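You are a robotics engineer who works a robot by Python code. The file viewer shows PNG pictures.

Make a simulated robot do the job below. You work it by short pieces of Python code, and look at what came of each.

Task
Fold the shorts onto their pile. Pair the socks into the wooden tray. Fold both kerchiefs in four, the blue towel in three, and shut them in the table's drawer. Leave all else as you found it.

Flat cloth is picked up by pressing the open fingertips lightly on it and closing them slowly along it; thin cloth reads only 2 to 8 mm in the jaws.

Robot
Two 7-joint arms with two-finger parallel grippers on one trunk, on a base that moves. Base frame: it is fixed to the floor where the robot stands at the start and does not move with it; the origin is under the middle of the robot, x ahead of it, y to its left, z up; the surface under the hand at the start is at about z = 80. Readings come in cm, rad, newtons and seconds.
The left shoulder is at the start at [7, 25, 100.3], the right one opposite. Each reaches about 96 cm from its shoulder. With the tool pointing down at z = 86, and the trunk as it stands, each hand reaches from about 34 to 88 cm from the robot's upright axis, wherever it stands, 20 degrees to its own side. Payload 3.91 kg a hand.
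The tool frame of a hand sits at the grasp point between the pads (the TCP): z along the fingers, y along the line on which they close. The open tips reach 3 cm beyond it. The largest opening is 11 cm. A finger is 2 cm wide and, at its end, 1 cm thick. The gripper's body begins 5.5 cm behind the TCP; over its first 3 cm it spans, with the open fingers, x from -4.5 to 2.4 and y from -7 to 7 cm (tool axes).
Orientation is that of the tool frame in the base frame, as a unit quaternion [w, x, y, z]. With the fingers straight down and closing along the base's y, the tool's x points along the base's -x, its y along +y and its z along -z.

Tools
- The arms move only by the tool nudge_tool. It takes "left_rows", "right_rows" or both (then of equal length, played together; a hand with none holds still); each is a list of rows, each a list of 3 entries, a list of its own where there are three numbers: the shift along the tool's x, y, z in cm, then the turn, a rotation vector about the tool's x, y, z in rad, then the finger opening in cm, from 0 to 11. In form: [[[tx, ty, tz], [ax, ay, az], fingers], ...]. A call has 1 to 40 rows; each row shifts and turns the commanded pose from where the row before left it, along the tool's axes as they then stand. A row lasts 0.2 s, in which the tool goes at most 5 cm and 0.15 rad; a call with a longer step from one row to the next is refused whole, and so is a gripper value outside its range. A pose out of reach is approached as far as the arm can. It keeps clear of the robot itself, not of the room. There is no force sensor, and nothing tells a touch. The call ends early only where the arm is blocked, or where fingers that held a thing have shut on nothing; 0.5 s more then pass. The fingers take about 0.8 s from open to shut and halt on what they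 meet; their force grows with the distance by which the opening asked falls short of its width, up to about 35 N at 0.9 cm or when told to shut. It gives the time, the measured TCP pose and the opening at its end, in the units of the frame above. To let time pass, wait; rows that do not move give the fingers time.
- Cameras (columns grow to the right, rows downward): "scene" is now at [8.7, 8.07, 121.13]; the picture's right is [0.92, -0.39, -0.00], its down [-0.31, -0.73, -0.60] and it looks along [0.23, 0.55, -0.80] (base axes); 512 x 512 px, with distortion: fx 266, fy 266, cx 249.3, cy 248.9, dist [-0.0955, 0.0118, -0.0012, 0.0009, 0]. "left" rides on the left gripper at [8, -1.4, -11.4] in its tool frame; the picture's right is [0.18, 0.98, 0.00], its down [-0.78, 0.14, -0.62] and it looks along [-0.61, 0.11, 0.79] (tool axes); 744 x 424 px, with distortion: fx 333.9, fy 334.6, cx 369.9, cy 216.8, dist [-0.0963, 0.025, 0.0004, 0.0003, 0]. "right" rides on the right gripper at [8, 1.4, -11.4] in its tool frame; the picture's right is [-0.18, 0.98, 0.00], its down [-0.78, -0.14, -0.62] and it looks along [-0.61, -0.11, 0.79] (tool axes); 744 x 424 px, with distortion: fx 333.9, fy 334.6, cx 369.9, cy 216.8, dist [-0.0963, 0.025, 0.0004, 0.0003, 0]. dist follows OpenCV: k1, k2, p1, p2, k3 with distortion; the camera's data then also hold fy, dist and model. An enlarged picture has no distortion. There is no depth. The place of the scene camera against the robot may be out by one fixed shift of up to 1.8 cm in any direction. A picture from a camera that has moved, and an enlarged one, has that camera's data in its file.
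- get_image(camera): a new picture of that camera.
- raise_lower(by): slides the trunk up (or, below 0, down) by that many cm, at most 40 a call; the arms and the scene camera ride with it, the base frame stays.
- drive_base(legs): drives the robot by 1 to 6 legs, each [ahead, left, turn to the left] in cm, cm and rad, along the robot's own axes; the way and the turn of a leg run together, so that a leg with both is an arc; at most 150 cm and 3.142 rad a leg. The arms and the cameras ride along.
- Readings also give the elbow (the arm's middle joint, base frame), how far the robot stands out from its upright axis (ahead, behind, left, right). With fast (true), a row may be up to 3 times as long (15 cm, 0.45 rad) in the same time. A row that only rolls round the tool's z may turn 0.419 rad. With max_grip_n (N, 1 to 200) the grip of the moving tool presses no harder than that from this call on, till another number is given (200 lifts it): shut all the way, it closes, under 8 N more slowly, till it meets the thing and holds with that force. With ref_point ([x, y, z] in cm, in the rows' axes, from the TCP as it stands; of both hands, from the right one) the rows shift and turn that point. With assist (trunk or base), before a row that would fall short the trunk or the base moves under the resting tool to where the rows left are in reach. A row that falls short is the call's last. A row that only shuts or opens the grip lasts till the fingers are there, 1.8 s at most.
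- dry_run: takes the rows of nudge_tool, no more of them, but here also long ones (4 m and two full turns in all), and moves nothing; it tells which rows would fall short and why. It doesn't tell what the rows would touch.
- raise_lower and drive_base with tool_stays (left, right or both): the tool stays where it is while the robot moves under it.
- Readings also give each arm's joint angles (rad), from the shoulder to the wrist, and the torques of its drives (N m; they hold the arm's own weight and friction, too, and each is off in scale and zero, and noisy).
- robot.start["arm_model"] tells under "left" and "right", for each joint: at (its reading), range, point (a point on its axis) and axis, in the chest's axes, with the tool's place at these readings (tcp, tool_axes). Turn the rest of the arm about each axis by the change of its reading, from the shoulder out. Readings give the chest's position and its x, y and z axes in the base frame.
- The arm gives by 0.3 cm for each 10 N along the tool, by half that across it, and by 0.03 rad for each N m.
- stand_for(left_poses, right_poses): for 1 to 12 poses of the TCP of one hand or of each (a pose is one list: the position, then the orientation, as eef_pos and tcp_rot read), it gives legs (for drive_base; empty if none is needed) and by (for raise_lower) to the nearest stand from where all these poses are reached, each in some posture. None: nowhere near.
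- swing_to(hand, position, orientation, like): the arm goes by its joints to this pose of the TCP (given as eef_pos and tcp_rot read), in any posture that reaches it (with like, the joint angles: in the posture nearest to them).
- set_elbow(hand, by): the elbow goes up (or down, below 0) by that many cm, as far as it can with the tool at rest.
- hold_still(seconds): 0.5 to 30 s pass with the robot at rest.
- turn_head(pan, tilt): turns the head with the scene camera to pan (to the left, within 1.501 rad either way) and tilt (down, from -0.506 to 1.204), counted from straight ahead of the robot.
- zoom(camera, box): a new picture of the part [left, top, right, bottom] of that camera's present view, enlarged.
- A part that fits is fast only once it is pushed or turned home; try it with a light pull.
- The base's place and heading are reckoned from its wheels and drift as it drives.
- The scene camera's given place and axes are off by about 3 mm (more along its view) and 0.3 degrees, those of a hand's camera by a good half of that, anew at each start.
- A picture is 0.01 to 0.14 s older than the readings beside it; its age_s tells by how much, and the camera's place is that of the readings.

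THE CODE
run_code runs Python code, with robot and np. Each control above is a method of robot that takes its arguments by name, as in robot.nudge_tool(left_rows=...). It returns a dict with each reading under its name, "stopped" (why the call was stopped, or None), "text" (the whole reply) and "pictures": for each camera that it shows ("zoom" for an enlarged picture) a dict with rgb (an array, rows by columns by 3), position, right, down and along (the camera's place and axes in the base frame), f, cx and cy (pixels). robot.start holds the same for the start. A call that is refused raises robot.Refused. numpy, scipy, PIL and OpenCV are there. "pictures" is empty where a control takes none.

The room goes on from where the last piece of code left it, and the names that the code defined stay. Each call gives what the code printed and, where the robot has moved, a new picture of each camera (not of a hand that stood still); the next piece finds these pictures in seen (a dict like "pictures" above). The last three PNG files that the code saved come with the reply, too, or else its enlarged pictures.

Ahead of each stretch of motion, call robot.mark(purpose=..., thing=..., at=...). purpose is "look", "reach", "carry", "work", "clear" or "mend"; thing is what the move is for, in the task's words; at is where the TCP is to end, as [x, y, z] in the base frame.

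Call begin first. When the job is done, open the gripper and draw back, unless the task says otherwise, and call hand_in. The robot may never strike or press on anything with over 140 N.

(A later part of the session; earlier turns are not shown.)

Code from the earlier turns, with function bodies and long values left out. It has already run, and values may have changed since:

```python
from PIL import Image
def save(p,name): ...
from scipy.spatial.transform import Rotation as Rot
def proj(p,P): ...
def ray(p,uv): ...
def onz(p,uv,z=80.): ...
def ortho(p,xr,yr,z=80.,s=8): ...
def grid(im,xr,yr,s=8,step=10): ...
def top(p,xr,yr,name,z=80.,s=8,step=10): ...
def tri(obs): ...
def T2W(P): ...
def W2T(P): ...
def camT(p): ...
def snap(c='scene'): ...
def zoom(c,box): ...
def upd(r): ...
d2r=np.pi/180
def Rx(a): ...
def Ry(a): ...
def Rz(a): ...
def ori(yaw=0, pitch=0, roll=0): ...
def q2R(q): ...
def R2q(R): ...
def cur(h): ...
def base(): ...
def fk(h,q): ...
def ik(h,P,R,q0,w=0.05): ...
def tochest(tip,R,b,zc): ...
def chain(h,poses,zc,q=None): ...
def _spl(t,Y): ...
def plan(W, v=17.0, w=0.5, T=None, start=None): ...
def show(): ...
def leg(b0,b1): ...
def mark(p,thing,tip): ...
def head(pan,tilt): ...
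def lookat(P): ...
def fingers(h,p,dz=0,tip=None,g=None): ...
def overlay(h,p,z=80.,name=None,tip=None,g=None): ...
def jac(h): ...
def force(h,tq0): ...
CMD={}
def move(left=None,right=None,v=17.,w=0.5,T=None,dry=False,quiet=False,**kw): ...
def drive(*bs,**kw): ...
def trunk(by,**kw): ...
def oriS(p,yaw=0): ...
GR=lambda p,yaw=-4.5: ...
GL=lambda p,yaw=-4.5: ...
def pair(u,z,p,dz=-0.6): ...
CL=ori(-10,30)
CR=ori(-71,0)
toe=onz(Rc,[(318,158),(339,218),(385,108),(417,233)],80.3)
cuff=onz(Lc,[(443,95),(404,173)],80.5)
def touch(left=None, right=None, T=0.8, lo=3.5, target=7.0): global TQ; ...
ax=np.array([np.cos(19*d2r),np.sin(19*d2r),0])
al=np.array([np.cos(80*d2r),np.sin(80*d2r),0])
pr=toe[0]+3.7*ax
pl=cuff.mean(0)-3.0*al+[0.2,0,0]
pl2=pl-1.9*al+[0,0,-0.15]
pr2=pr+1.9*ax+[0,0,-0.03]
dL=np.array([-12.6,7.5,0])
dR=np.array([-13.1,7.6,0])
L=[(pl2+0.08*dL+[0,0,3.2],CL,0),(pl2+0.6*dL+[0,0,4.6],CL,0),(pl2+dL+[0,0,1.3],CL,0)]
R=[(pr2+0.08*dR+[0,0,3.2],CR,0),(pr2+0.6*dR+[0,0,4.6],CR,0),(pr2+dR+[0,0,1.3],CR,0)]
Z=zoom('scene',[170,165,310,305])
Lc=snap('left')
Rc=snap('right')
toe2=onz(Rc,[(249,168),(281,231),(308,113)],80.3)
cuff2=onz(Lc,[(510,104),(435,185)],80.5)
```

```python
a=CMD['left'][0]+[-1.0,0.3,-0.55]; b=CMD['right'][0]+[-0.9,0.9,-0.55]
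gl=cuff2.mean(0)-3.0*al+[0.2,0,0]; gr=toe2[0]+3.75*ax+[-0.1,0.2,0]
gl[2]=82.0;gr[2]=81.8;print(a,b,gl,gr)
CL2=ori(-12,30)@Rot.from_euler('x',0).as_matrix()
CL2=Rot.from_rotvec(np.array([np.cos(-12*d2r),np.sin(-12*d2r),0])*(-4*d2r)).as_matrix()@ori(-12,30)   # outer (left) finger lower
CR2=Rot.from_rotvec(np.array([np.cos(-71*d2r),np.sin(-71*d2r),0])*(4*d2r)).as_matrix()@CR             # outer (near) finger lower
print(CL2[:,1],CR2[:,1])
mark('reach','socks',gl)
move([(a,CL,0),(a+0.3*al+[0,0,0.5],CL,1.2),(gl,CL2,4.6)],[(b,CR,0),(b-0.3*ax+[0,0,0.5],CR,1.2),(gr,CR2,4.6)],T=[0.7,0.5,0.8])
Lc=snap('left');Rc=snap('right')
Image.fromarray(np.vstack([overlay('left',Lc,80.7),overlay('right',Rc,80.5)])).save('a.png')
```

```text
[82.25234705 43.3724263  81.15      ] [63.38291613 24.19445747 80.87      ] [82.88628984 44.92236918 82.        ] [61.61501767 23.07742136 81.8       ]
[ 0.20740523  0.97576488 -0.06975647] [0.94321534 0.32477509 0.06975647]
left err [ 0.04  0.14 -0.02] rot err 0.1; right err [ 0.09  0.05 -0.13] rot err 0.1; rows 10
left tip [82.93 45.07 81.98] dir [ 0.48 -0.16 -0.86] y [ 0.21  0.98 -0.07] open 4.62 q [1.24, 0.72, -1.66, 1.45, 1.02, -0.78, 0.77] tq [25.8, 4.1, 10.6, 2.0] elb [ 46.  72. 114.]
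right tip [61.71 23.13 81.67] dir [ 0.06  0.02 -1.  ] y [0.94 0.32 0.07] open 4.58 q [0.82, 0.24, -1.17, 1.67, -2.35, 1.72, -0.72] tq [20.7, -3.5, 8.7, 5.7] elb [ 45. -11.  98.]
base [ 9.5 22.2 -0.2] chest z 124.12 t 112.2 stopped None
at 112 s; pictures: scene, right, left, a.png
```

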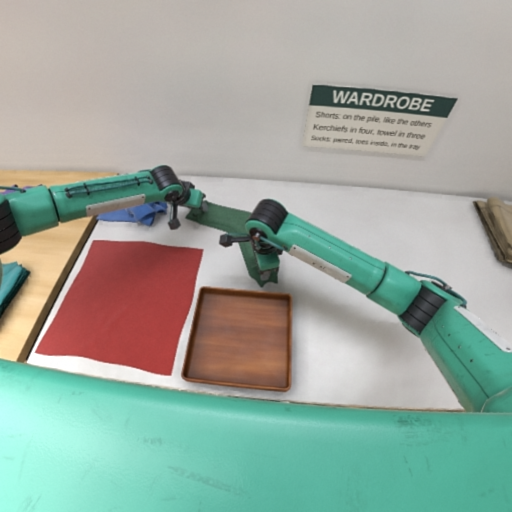

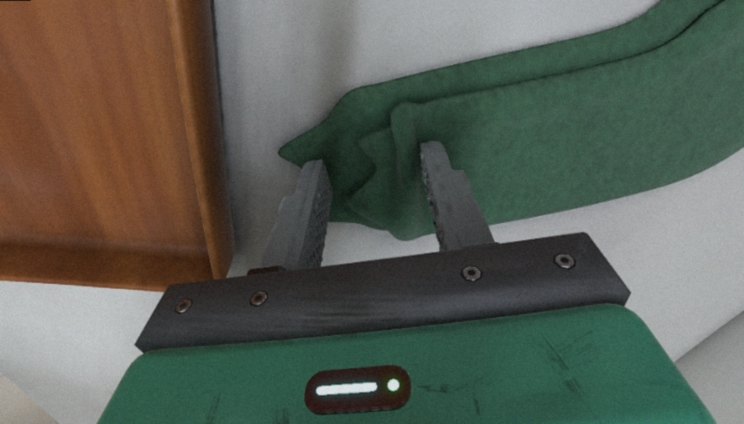

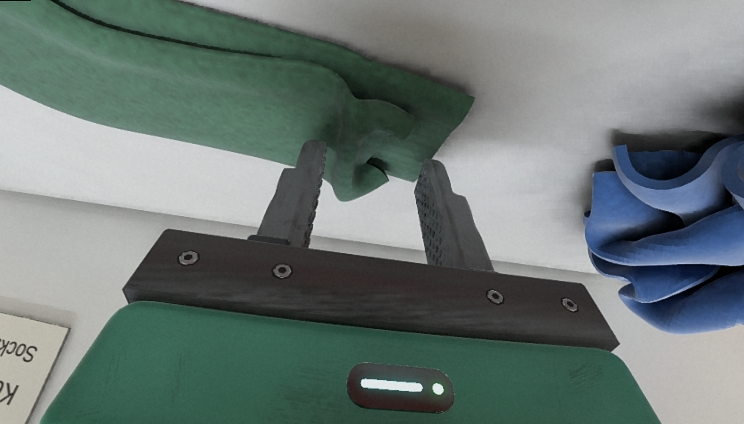

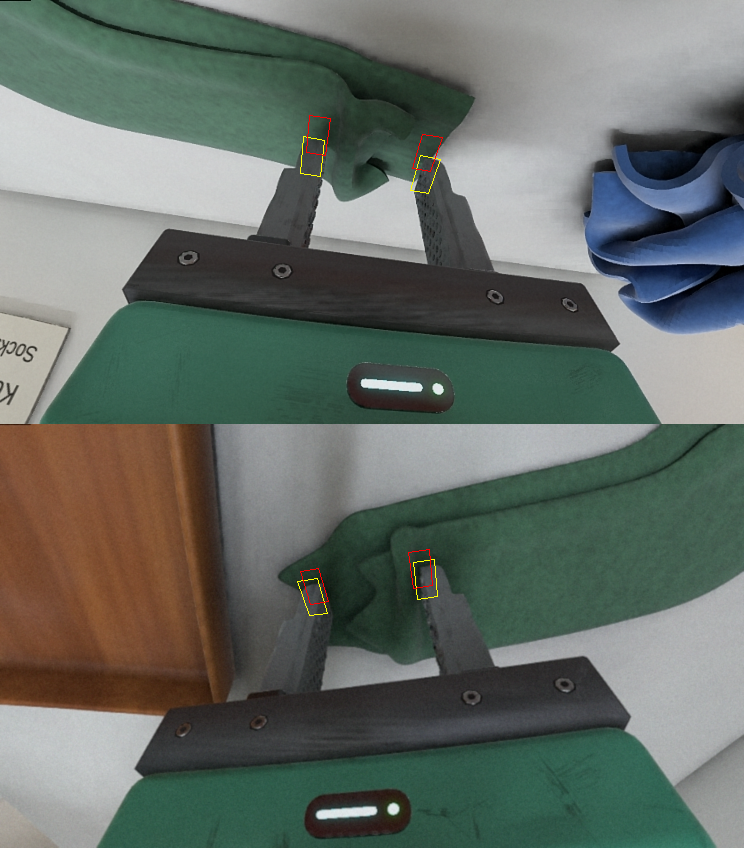

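```python
gl2=gl+[-0.4,0.3,0];gl2[2]=80.55; gr2=gr+[-0.4,0.1,0];gr2[2]=80.33
F,E=touch((gl2,CL2,4.6),(gr2,CR2,4.6),T=0.6)
dz={h:float(np.clip((6-F[h])*0.04,-0.2,0.25)) for h in F}
gl3=gl2-1.8*al-[0,0,dz['left']]; gr3=gr2+1.8*ax-[0,0,dz['right']]
move([(gl2-[0,0,dz['left']],CL2,4.6),(gl3,CL2,0),(None,None,0)],[(gr2-[0,0,dz['right']],CR2,4.6),(gr3,CR2,0),(None,None,0)],T=[0.2,1.7,0.4])
print([force(h,TQ[h]) for h in TQ])
```

```text
touch F {'left': 5.5, 'right': 8.8} z {'left': np.float64(80.76), 'right': np.float64(80.51)} give {'left': np.float64(0.21), 'right': np.float64(0.18)}
left err [0.01 0.21 0.16] rot err 0.3; right err [-0.05  0.09  0.07] rot err 0.4; rows 12
left tip [82.19 43.66 80.7 ] dir [ 0.48 -0.16 -0.86] y [ 0.21  0.98 -0.07] open 0.73 q [1.21, 0.7, -1.65, 1.46, 0.97, -0.78, 0.82] tq [23.2, 3.2, 8.5, 2.5] elb [ 46.  71. 113.]
right tip [62.87 23.85 80.52] dir [ 0.06  0.02 -1.  ] y [0.94 0.33 0.06] open 0.63 q [0.83, 0.22, -1.18, 1.6, -2.35, 1.69, -0.74] tq [18.6, -2.3, 7.2, 4.4] elb [ 45. -10.  98.]
base [ 9.5 22.2 -0.2] chest z 124.11 t 120.6 stopped None
[4.023908284329446, 4.977047406974478]
at 121 s; pictures: scene, right, left
```

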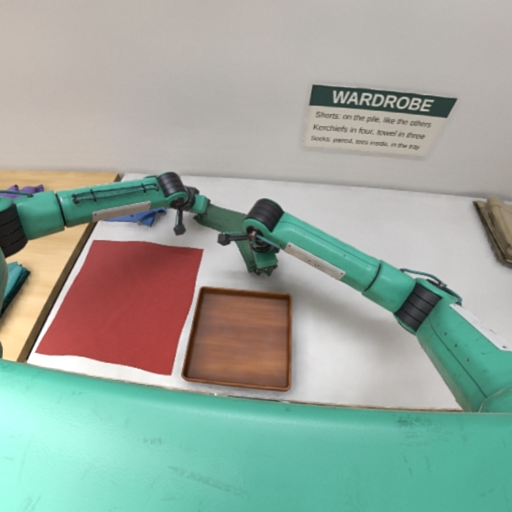

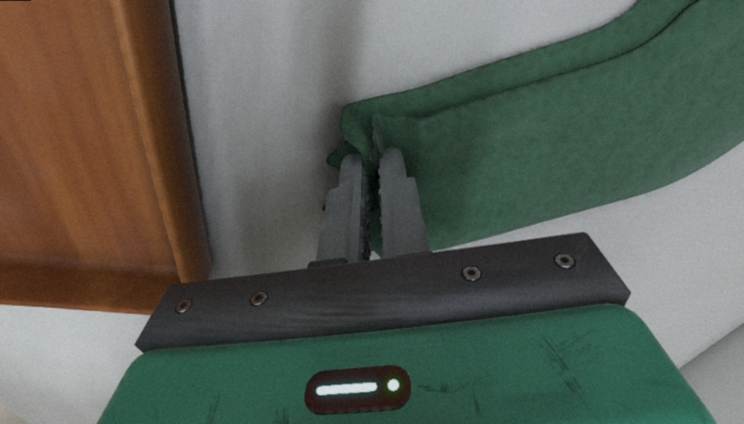

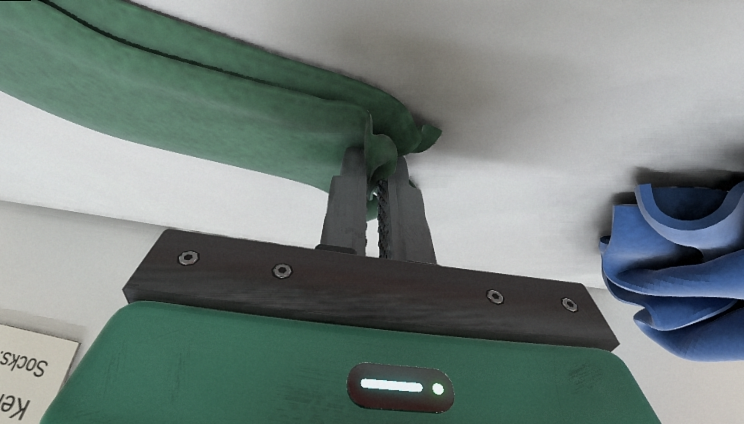

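```python
Rc=snap('right');S=snap()
print('rim corner',tri([(Rc,(183,309)),(S,(290,293))]), 'foot',onz(Rc,[(212,276)],80))
SL=ori(30,30);SR=ori(-27,10)
L=[((81,43,85.5),CL2,0),((72,42,92),ori(8,30),0),((61,39.7,95),SL,0)]
R=[((63,23.6,85.3),CR2,0),((61.5,18.7,92),ori(-50,4),0),((61,14.5,95),SR,0)]
mark('carry','socks',(47,39.7,95))
if move(L,R,dry=True,v=12): move(L,R,v=12)
```

```text
rim corner (array([53.73449301, 15.55976321, 83.3818978 ]), [array([0., 0.]), array([-0.,  0.])]) foot [[54.18606533 14.57372942 80.        ]]
dry 12 every row is in reach
left err [-0.04  0.11 -0.02] rot err 0.3; right err [ 0.09  0.1  -0.04] rot err 0.4; rows 12
left tip [60.96 39.81 94.98] dir [ 0.43  0.25 -0.87] y [-0.5   0.86 -0.  ] open 0.7 q [1.31, 0.7, -1.59, 2.21, 0.83, -1.77, 2.01] tq [22.1, 1.9, 9.6, 3.0] elb [ 47.  71. 116.]
right tip [61.09 14.6  94.96] dir [ 0.15 -0.08 -0.98] y [ 0.46  0.89 -0.01] open 0.59 q [1.25, 0.48, -1.41, 1.96, -2.0, 1.75, -1.25] tq [22.4, -0.5, 10.8, 1.3] elb [ 51. -20. 113.]
base [ 9.5 22.2 -0.2] chest z 124.06 t 123.4 stopped None
at 124 s; pictures: scene, right, left
```

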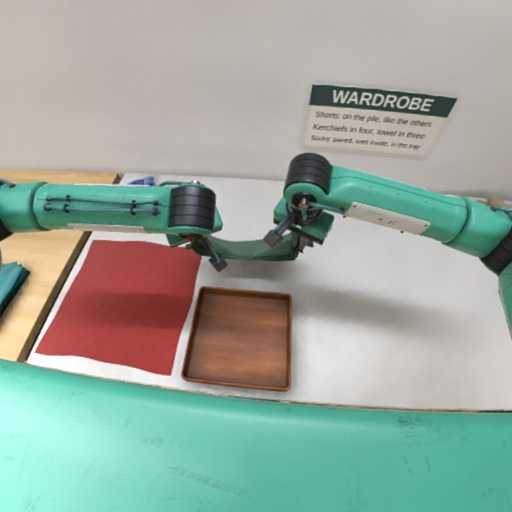

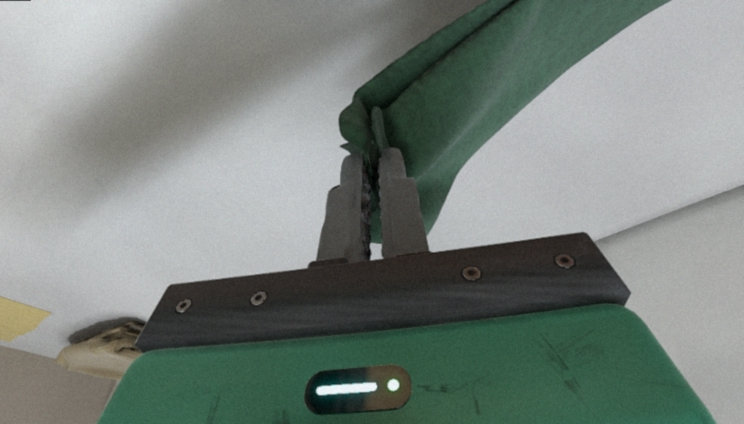

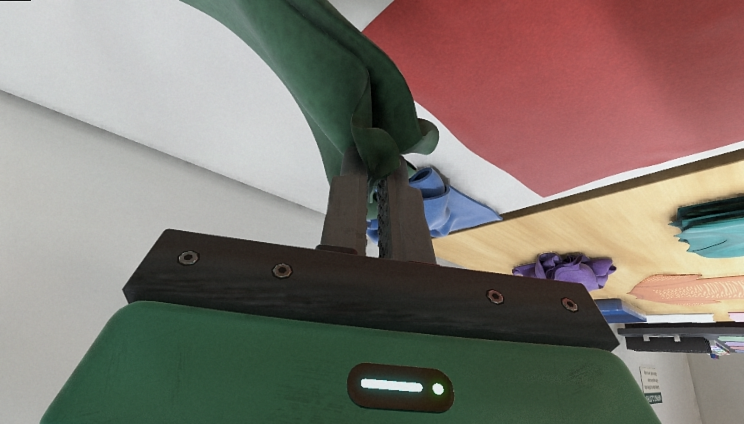

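```python
b=base();drive((b[0]-13,b[1],b[2]))
Z=zoom('scene',[170,180,330,340]);save(Z,'a.png');top(Z,(25,65),(8,48),'t0.png',83.3,16,5);
```

```text
left tip [48.52 39.78 94.8 ] dir [ 0.43  0.25 -0.87] y [-0.5   0.87 -0.  ] open 0.7 q [1.31, 0.7, -1.59, 2.2, 0.83, -1.77, 2.0] tq [22.0, 3.1, 9.6, 3.1] elb [ 35.  71. 116.]
right tip [48.62 14.64 94.76] dir [ 0.15 -0.08 -0.99] y [ 0.46  0.89 -0.01] open 0.59 q [1.25, 0.48, -1.41, 1.96, -2.0, 1.75, -1.26] tq [23.4, 0.0, 10.4, 2.3] elb [ 38. -20. 113.]
base [-3.8 22.4 -0.4] chest z 124.02 t 126.2 stopped None
at 127 s; pictures: scene, right, left, a.png, t0.png
```

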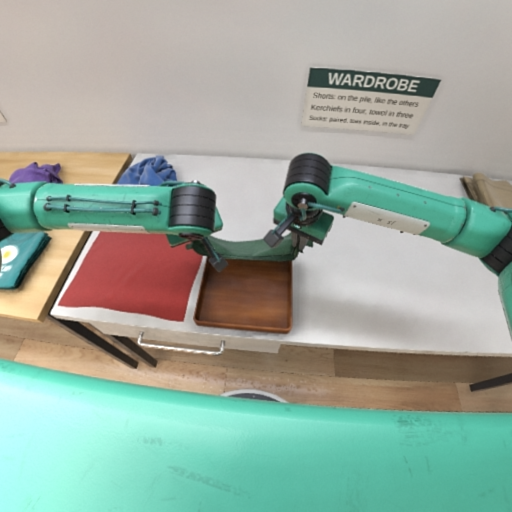

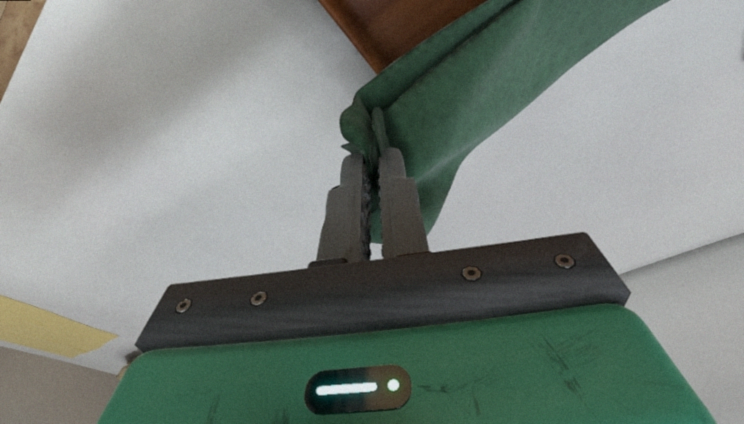

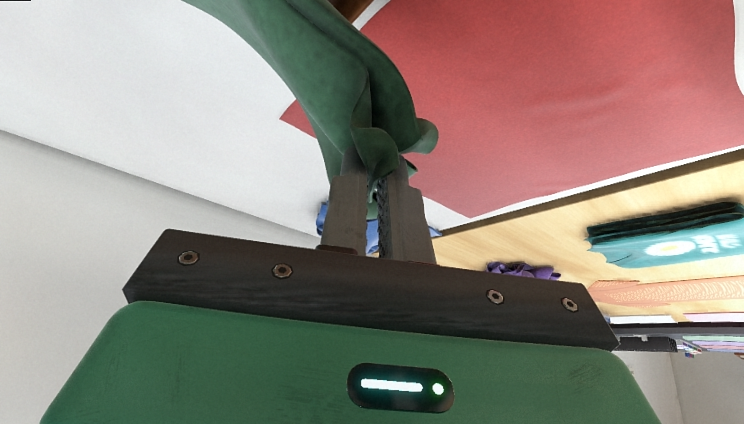

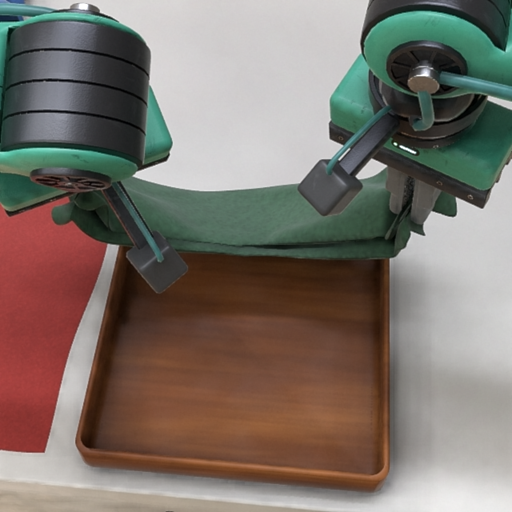

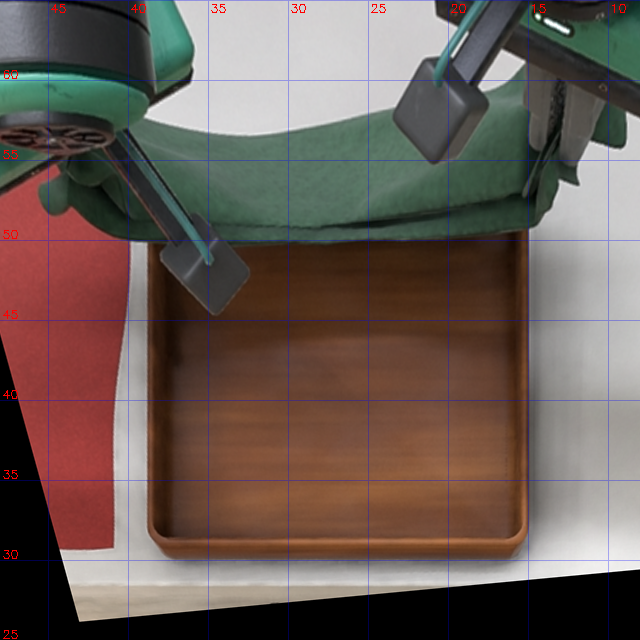

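```python
vc=27.0
L=[((45.3,vc+12.4,92.3),ori(28,25),0),((41.5,vc+11.7,88.3),ori(25,20),0),((39.5,vc+10.8,86.3),ori(22,15),0)]
R=[((45.3,vc-12.4,92.3),ori(-26,10),0),((41.5,vc-11.7,88.3),ori(-24,8),0),((39.5,vc-10.8,86.3),ori(-22,5),0)]
mark('carry','socks',(39.5,vc+10.8,86.3))
if move(L,R,dry=True,v=8): move(L,R,v=8)
Z=zoom('scene',[170,200,320,350]);save(Z,'a.png');top(Z,(25,60),(8,48),'t0.png',81.2,16,5);
```

```text
dry 8 every row is in reach
left err [-0.25  0.01  0.09] rot err 0.4; right err [-0.29  0.    0.15] rot err 0.2; rows 8
left tip [39.25 37.81 86.39] dir [ 0.25  0.1  -0.96] y [-0.38  0.93 -0.  ] open 0.7 q [1.14, 0.74, -1.65, 2.28, 0.84, -1.61, 1.96] tq [18.7, 3.0, 8.0, 4.7] elb [ 32.  72. 111.]
right tip [39.21 16.2  86.45] dir [ 0.08 -0.03 -1.  ] y [0.38 0.93 0.  ] open 0.59 q [1.1, 0.49, -1.52, 2.09, -2.11, 1.65, -1.19] tq [18.7, 0.8, 10.5, 3.2] elb [ 35. -20. 108.]
base [-3.8 22.4 -0.4] chest z 124.03 t 129.5 stopped None
at 129 s; pictures: scene, right, left, a.png, t0.png
```

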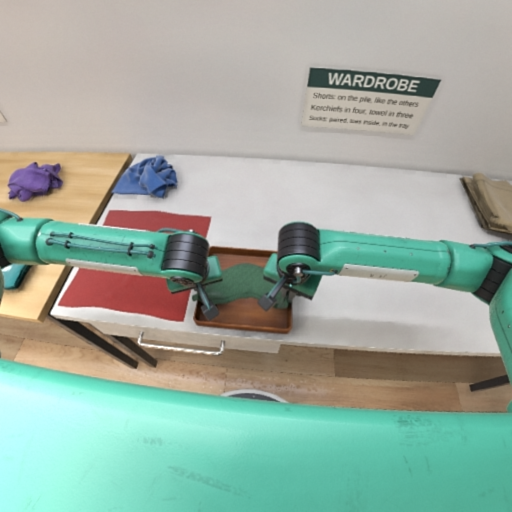

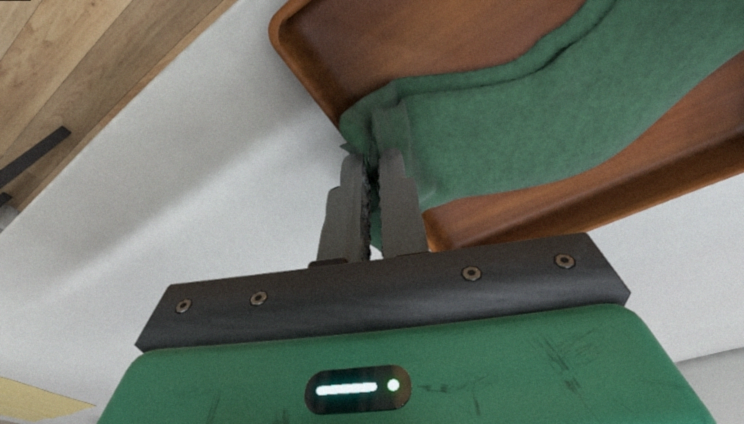

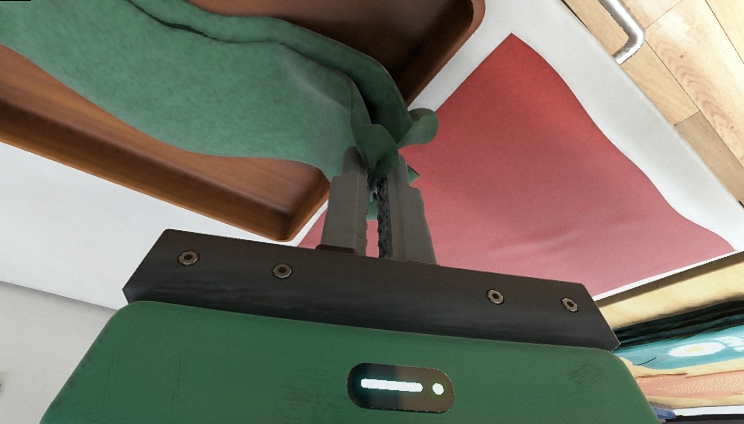

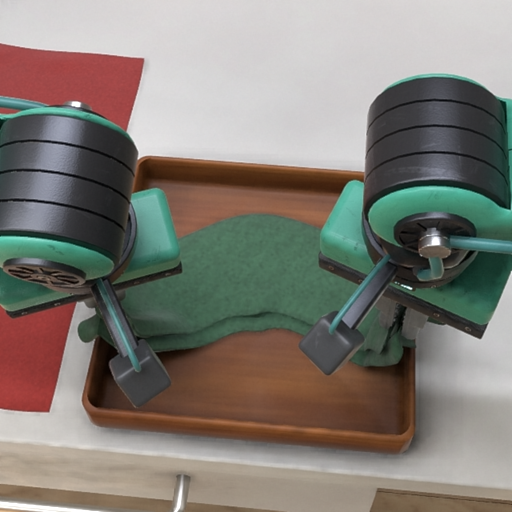

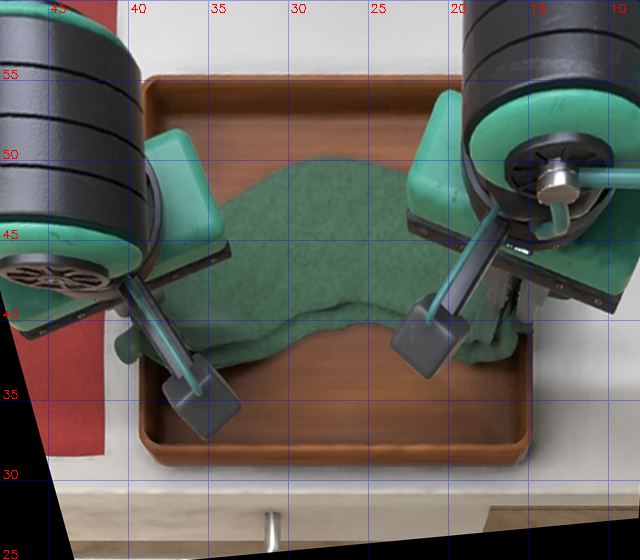

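```python
L=[((39,38.8,86.4),ori(22,12,-18),0),((38.7,39.5,86.3),ori(22,10,-34),0),((38.7,39.6,86.2),ori(22,10,-40),0)]
R=[((40.6,20,87.8),ori(-12,5,-5),0),((42,24.2,86.5),ori(-2,5,-16),0),((42.8,26.8,83.4),ori(4,5,-25),0)]
mark('work','socks',(42.8,26.8,83.4))
if move(L,R,dry=True,v=7): move(L,R,v=7)
Z=zoom('scene',[170,200,320,350]);save(Z,'a.png')
```

```text
dry 10 every row is in reach
left err [-0.25  0.06  0.13] rot err 0.5; right err [-0.26  0.02  0.12] rot err 0.3; rows 10
left tip [38.45 39.66 86.33] dir [ 0.41 -0.52 -0.75] y [-0.29  0.71 -0.64] open 0.66 q [0.89, 1.21, -1.57, 2.35, 0.56, -0.65, 1.91] tq [12.8, 9.7, 7.5, 5.9] elb [ 16.  84. 114.]
right tip [42.54 26.82 83.52] dir [ 0.12 -0.41 -0.9 ] y [-0.06  0.91 -0.42] open 0.59 q [1.33, -0.04, -1.87, 1.59, -1.9, 1.73, -1.53] tq [21.9, -3.3, 10.0, 1.1] elb [ 42.   0. 114.]
base [-3.8 22.4 -0.4] chest z 124.06 t 131.8 stopped None
at 132 s; pictures: scene, right, left, a.png
```

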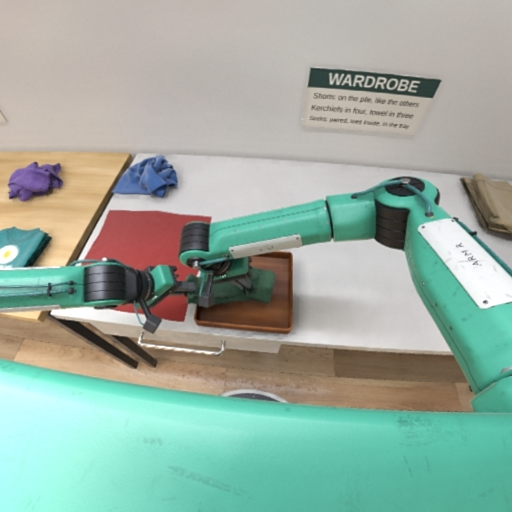

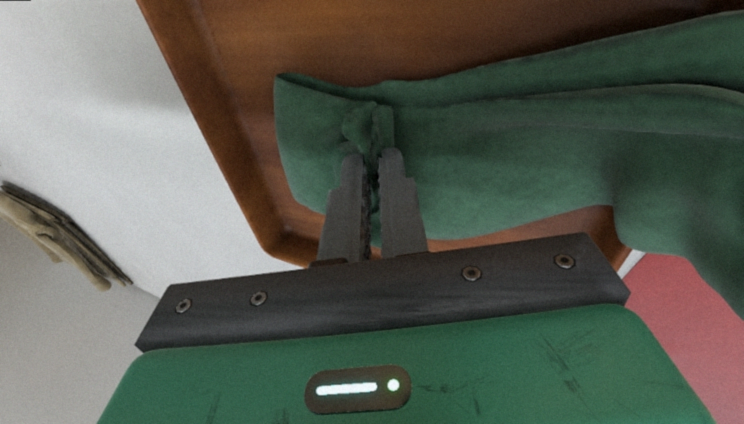

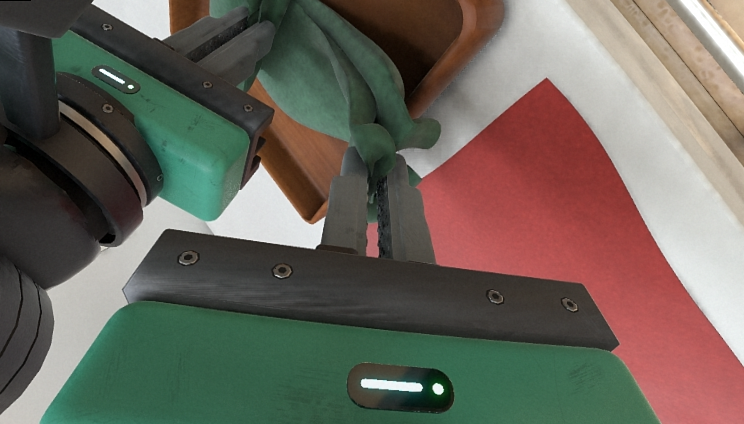

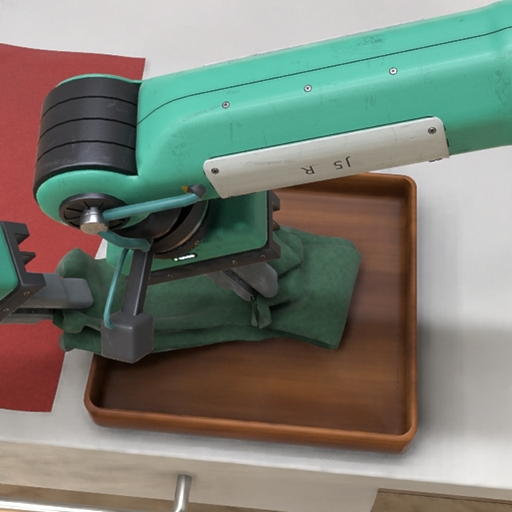

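```python
R=[((42.8,27.6,83.4),ori(4,5,-20),2.4),((42.8,30.0,83.2),ori(4,5,-9),2.6),((43,29.5,88.5),ori(2,5,-3),3),((46,6,95),ori(0,10,0),3.5)]
mark('clear','socks',(46,6,95))
if move(None,R,dry=True,T=[0.6,0.8,0.6,1.5]): move(None,R,T=[0.6,0.8,0.6,1.5])
Z=zoom('scene',[180,220,310,350]);save(Z,'a.png');top(Z,(28,58),(12,46),'t0.png',82,18,5);
```

```text
dry 18 every row is in reach
right err [-0.3  -0.01  0.16] rot err 0.3; rows 18
left tip [38.45 39.65 86.32] dir [ 0.41 -0.52 -0.75] y [-0.29  0.71 -0.64] open 0.66 q [0.89, 1.21, -1.57, 2.35, 0.56, -0.64, 1.91] tq [12.8, 8.9, 7.4, 5.9] elb [ 16.  84. 114.]
right tip [45.7   5.99 95.16] dir [ 0.17 -0.   -0.98] y [-0.  1. -0.] open 3.29 q [1.46, 0.78, -1.66, 2.16, -1.9, 1.45, -1.74] tq [20.3, -0.5, 10.2, 0.8] elb [ 33. -30. 121.]
base [-3.8 22.4 -0.3] chest z 124.07 t 135.8 stopped None
at 136 s; pictures: scene, right, a.png, t0.png
```

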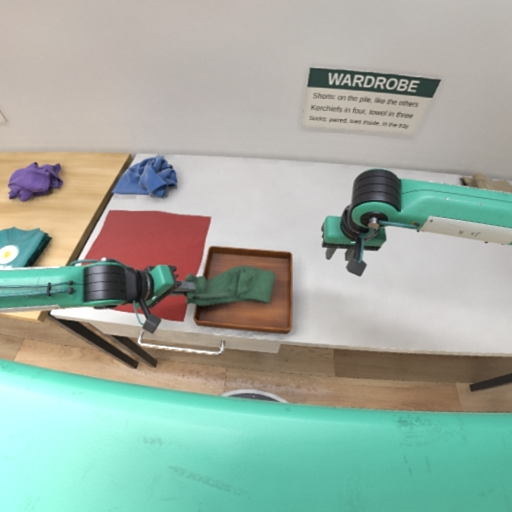

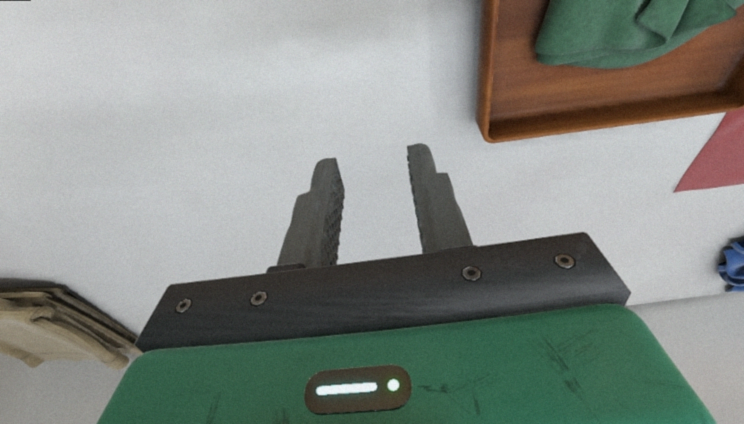

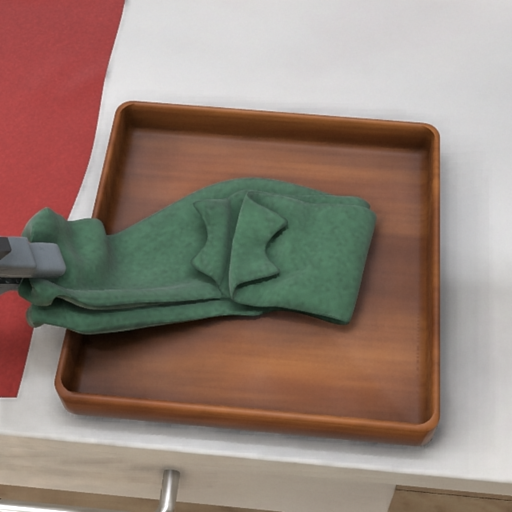

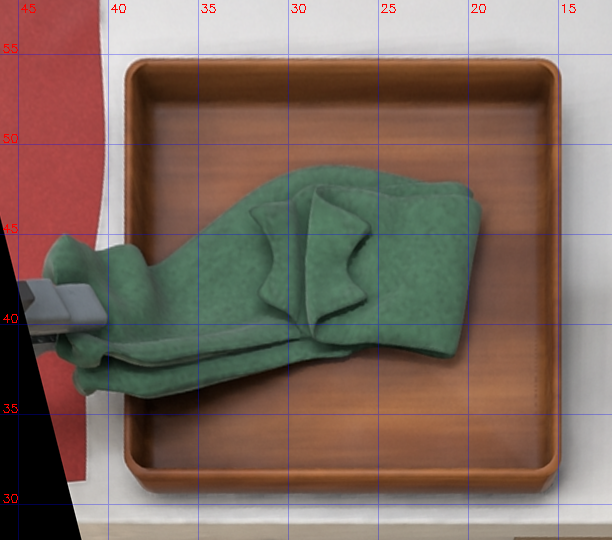

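```python
L=[((40,35.6,89.3),ori(20,10,-18),0),((42.5,29.8,88.6),ori(16,10,5),0),((44.1,24.7,84.4),ori(12,10,26),0)]
R=[((46.5,1,96),ori(0,10,0),3.8),((47.3,-5,96.5),ori(0,10,0),4),((48,-10,97),ori(0,10,0),4.2)]
mark('work','socks',(44.1,24.7,84.4))
if move(L,R,dry=True,v=7): move(L,R,v=7)
Z=zoom('scene',[180,220,310,350]);save(Z,'a.png')
```

```text
dry 14 every row is in reach
left err [-0.14  0.01  0.04] rot err 0.4; right err [-0.29 -0.    0.16] rot err 0.2; rows 14
left tip [43.96 24.71 84.44] dir [ 0.09  0.46 -0.88] y [-0.19  0.88  0.44] open 0.66 q [1.36, 0.13, -1.87, 1.7, 1.26, -1.76, 1.82] tq [25.1, -0.5, 9.8, 2.3] elb [ 42.  50. 115.]
right tip [ 47.71 -10.    97.16] dir [ 0.18 -0.   -0.98] y [-0.  1. -0.] open 4.17 q [1.48, 1.16, -1.62, 2.12, -1.82, 1.38, -2.17] tq [15.0, -0.1, 10.3, 0.1] elb [ 21. -39. 123.]
base [-3.8 22.4 -0.4] chest z 124.13 t 139.8 stopped None
at 140 s; pictures: scene, right, left, a.png
```

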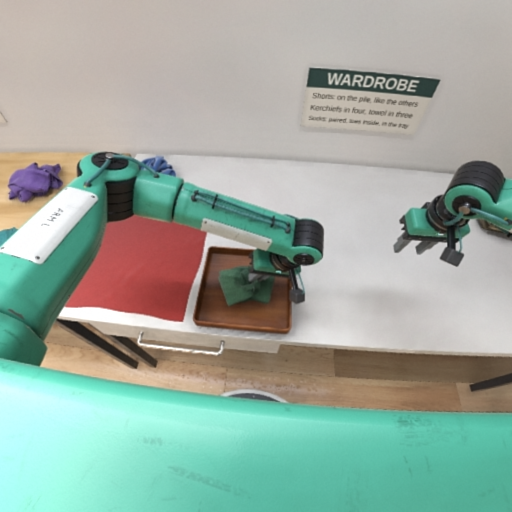

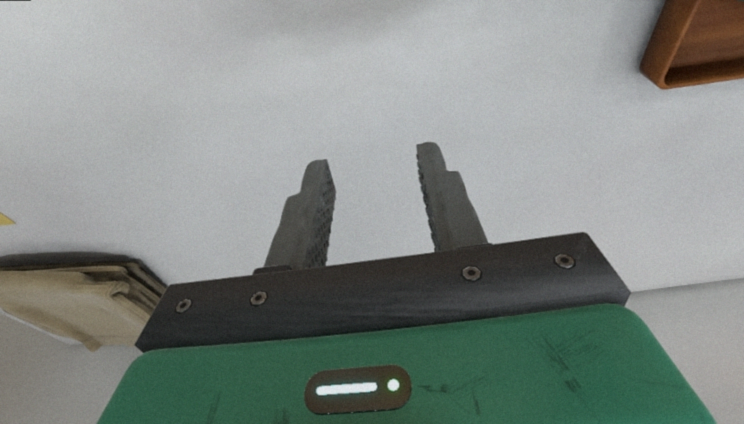

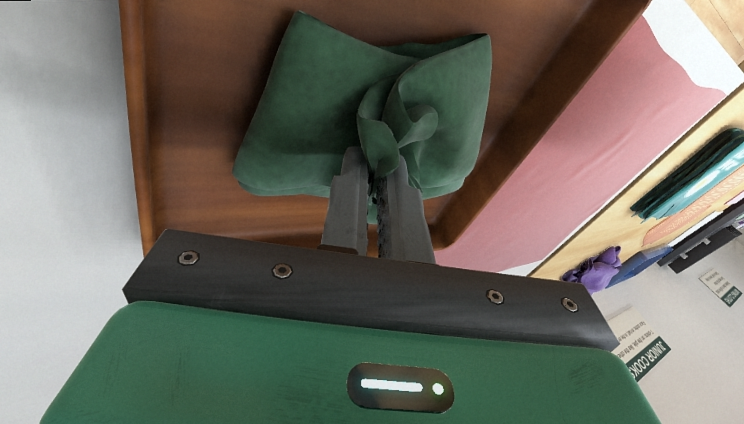

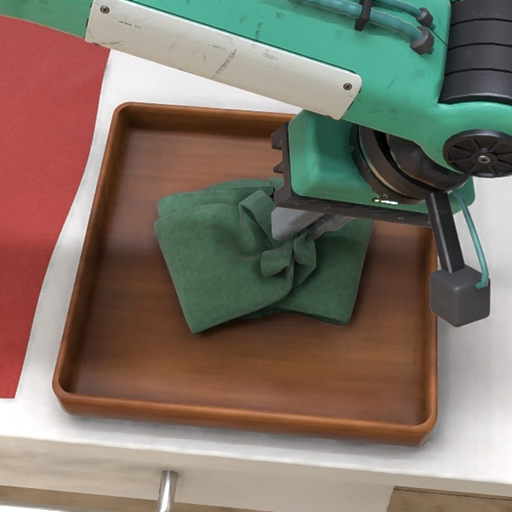

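```python
L=[((44.2,24.0,84.0),ori(12,10,14),2.2),((44.5,22.3,83.4),ori(12,8,4),2.4),((45.0,19.6,83.1),ori(10,8,2),2.4),((45.2,19.6,88),ori(8,8,0),3),((47,40,97),ori(0,12,0),4.2)]
mark('clear','socks',(47,40,97))
T=[0.6,0.6,0.8,0.6,1.4]
if move(L,None,dry=True,T=T): move(L,None,T=T)
Z=zoom('scene',[180,220,310,350]);save(Z,'a.png');top(Z,(28,58),(12,46),'t0.png',82.5,18,5);
```

```text
dry 20 every row is in reach
left err [-0.27  0.01  0.13] rot err 0.4; rows 20
left tip [46.73 40.01 97.13] dir [ 0.21  0.   -0.98] y [-0.  1. -0.] open 4.17 q [1.52, 0.84, -1.69, 2.18, 1.24, -1.42, 1.38] tq [21.6, 1.1, 9.5, 1.2] elb [ 32.  76. 123.]
right tip [47.71 -9.96 97.18] dir [ 0.18 -0.   -0.98] y [-0.  1. -0.] open 4.17 q [1.48, 1.16, -1.62, 2.12, -1.82, 1.38, -2.17] tq [15.2, 0.1, 10.6, -0.2] elb [ 21. -39. 123.]
base [-3.8 22.4 -0.4] chest z 124.33 t 145.6 stopped None
at 146 s; pictures: scene, left, a.png, t0.png
```

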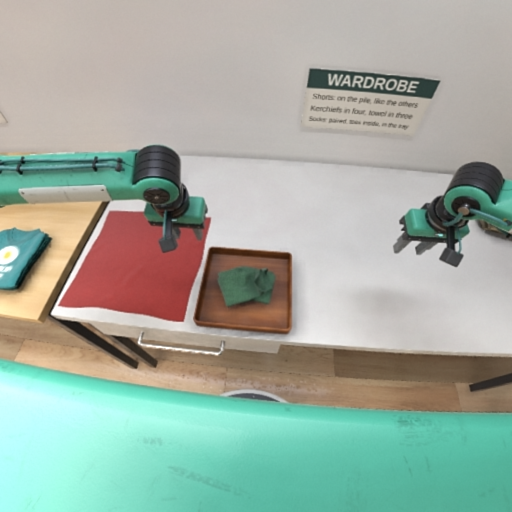

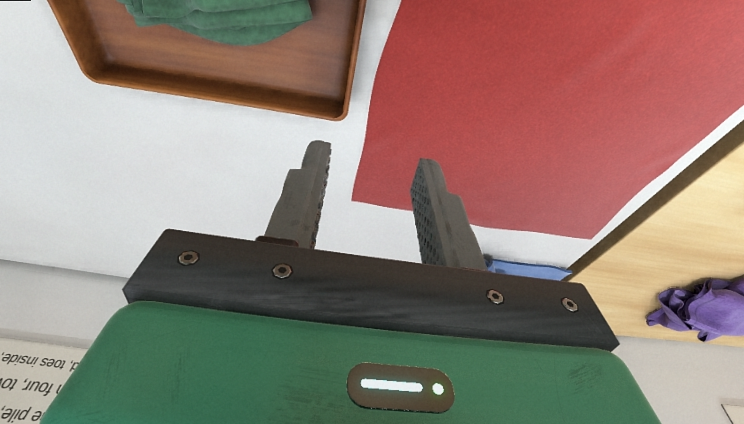

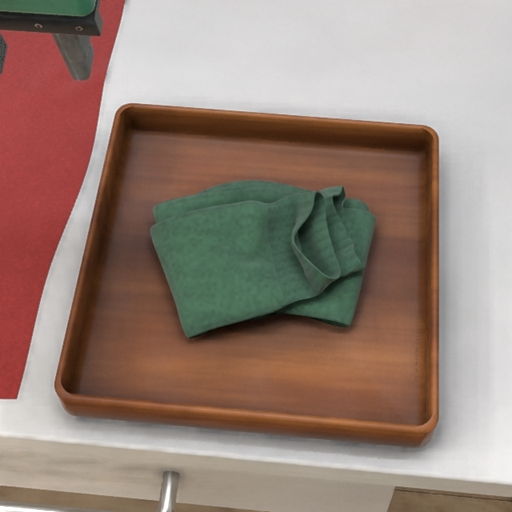

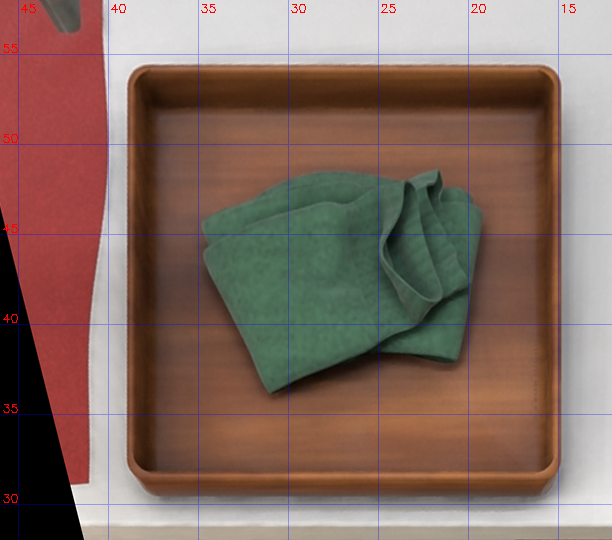

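```python
S=snap()
print('wood table edge',onz(S,[(133,154),(42,318)],79).round(1))
print('legs',onz(S,[(135,366),(156,364)],0).round(1))
mark('reach','red kerchief',(47,65,97))
drive((-4,48,0))
S=snap(); top(S,(20,105),(10,100),'t0.png',80.1,10,5);
```

```text
wood table edge [[101.9  81.4  79. ]
 [ 28.6  81.7  79. ]]
legs [[32.2 85.5  0. ]
 [34.7 74.6  0. ]]
left tip [46.43 65.45 97.07] dir [ 0.21  0.   -0.98] y [-0.01  1.    0.  ] open 4.17 q [1.52, 0.84, -1.69, 2.18, 1.24, -1.42, 1.38] tq [21.1, 1.2, 9.7, 1.3] elb [ 31. 101. 123.]
right tip [47.65 15.39 97.16] dir [ 0.18 -0.   -0.98] y [-0.01  1.   -0.  ] open 4.17 q [1.48, 1.16, -1.62, 2.12, -1.82, 1.38, -2.17] tq [15.6, 0.2, 10.6, 0.5] elb [ 21. -14. 123.]
base [-3.9 47.5 -0.3] chest z 124.33 t 148.0 stopped None
at 148 s; pictures: scene, right, left, t0.png
```

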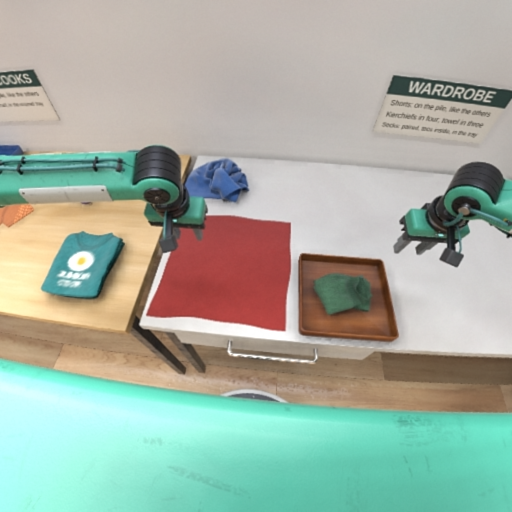

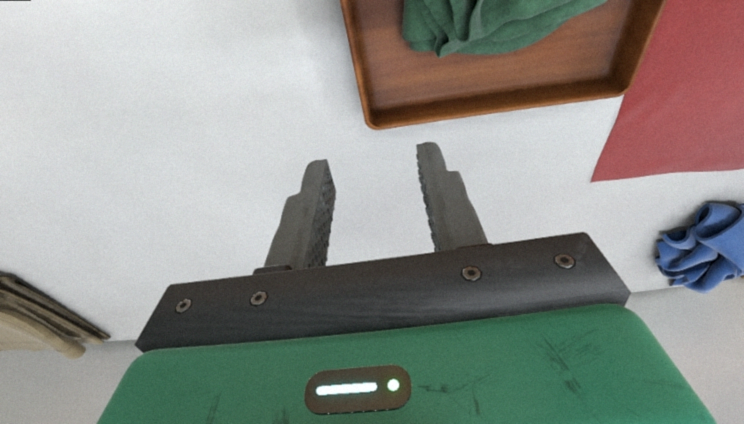

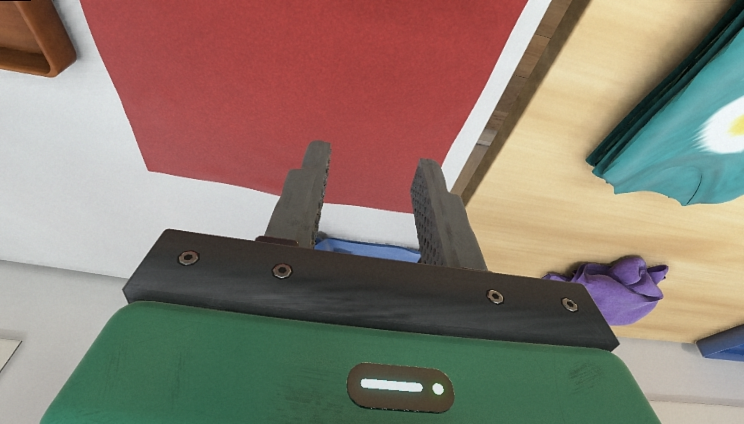

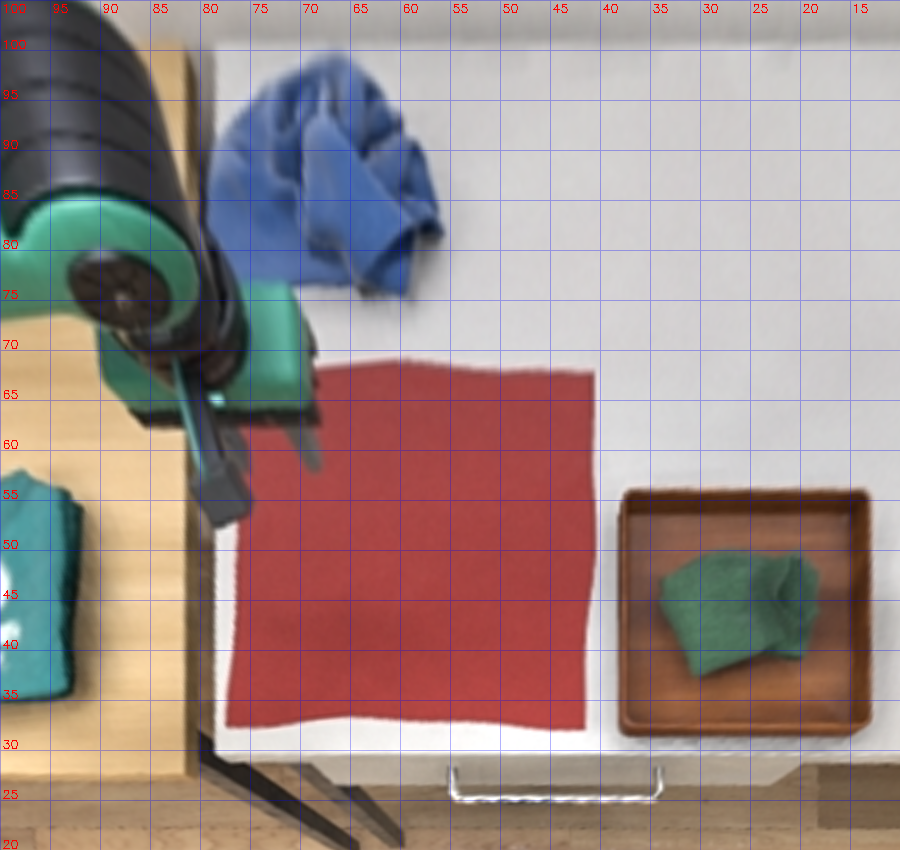

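```python
Lc=snap('left');Rc=snap('right')
print(onz(Lc,[(148,170)],80.1),onz(Rc,[(591,182)],80.1),onz(S,[(291,222)],80.1))
G=oriS(0,0)
B=(-3.9,47.5,0)
chain('left',[((49.7,74.2,80),G,B),((36,74.2,99),oriS(10),B),((27,74.2,94),oriS(10),B),((52,74.2,81),oriS(-25),B)],124.3)
chain('right',[((49.7,42.6,80),G,B),((36,42.6,99),oriS(10),B),((27,42.6,94),oriS(10),B),((52,42.6,81),oriS(-25),B)],124.3)
```

```text
[[67.6699867  40.32642415 80.1       ]] [[69.18874326 40.8785981  80.1       ]] [[67.94013394 40.37784726 80.1       ]]
left [ 53.  26. -41.] err 0.00 [ 1.37  0.84 -1.91  1.78  1.32 -1.13 -0.55] elb [34. 53. -6.] wr [ 53.  26. -22.]
left [ 39.  26. -22.] err 0.00 [ 1.63  1.18 -1.78  2.47  1.3  -1.41 -0.25] elb [24. 61.  1.] wr [36. 26. -4.]
left [ 30.  26. -27.] err 5.11 [ 1.99  1.04 -2.44  2.49  1.28 -1.09 -0.15] elb [27. 59.  8.] wr [ 33.  27. -10.]
left [ 57.  26. -41.] err 0.00 [ 1.56  0.56 -2.24  1.35  2.04 -1.26 -0.97] elb [41. 45. -1.] wr [ 65.  26. -23.]
right [ 53.  -5. -41.] err 0.00 [ 1.08  0.42 -1.52  1.65 -2.03  1.46 -0.32] elb [ 40. -40. -17.] wr [ 53.  -5. -22.]
right [ 39.  -5. -22.] err 0.00 [ 1.27  0.46 -1.41  2.3  -1.93  1.81  0.19] elb [ 42. -41. -11.] wr [36. -5. -4.]
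right [ 30.  -5. -27.] err 0.00 [ 1.14  0.4  -1.55  2.47 -2.11  1.86  0.42] elb [ 41. -39. -16.] wr [27. -5. -9.]
right [ 57.  -5. -41.] err 0.00 [ 1.05  0.26 -1.33  1.21 -1.72  1.75 -0.64] elb [ 41. -34. -19.] wr [ 65.  -5. -23.]
at 148 s; pictures: none, as the robot has not moved
```

```python
mark('reach','red kerchief',(49.7,74.2,80))
L=[((48.5,71.5,90),ori(-55,4),4),((49.8,74.2,84),G,4)]
R=[((49.5,33,92),ori(-55,4),4),((50.3,42.8,84),G,4)]
if move(L,R,dry=True,w=0.65): move(L,R,w=0.65)
Lc=snap('left');Rc=snap('right')
xr,yr=(25,75),(32,84)
Image.fromarray(np.hstack([grid(ortho(c,xr,yr,z,14),xr,yr,14,5) for c,z in((Lc,79.95),(Rc,80.1))])).save('t0.png')
```

```text
dry 15 every row is in reach
left err [ 0.02 -0.03  0.07] rot err 0.2; right err [ 0.01 -0.09 -0.05] rot err 0.3; rows 15
left tip [49.82 74.17 84.07] dir [-0.  0. -1.] y [ 1.  0. -0.] open 4.17 q [1.43, 0.89, -1.88, 1.85, 1.36, -1.2, -0.56] tq [22.6, 3.0, 9.8, 2.0] elb [ 30. 102. 120.]
right tip [50.31 42.71 83.95] dir [-0.  0. -1.] y [ 1.  0. -0.] open 3.88 q [1.2, 0.42, -1.57, 1.69, -1.92, 1.46, -0.28] tq [23.3, -0.7, 9.9, 2.5] elb [ 38.   8. 111.]
base [-3.9 47.5 -0.3] chest z 124.34 t 152.1 stopped None
at 152 s; pictures: scene, right, left, t0.png
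```

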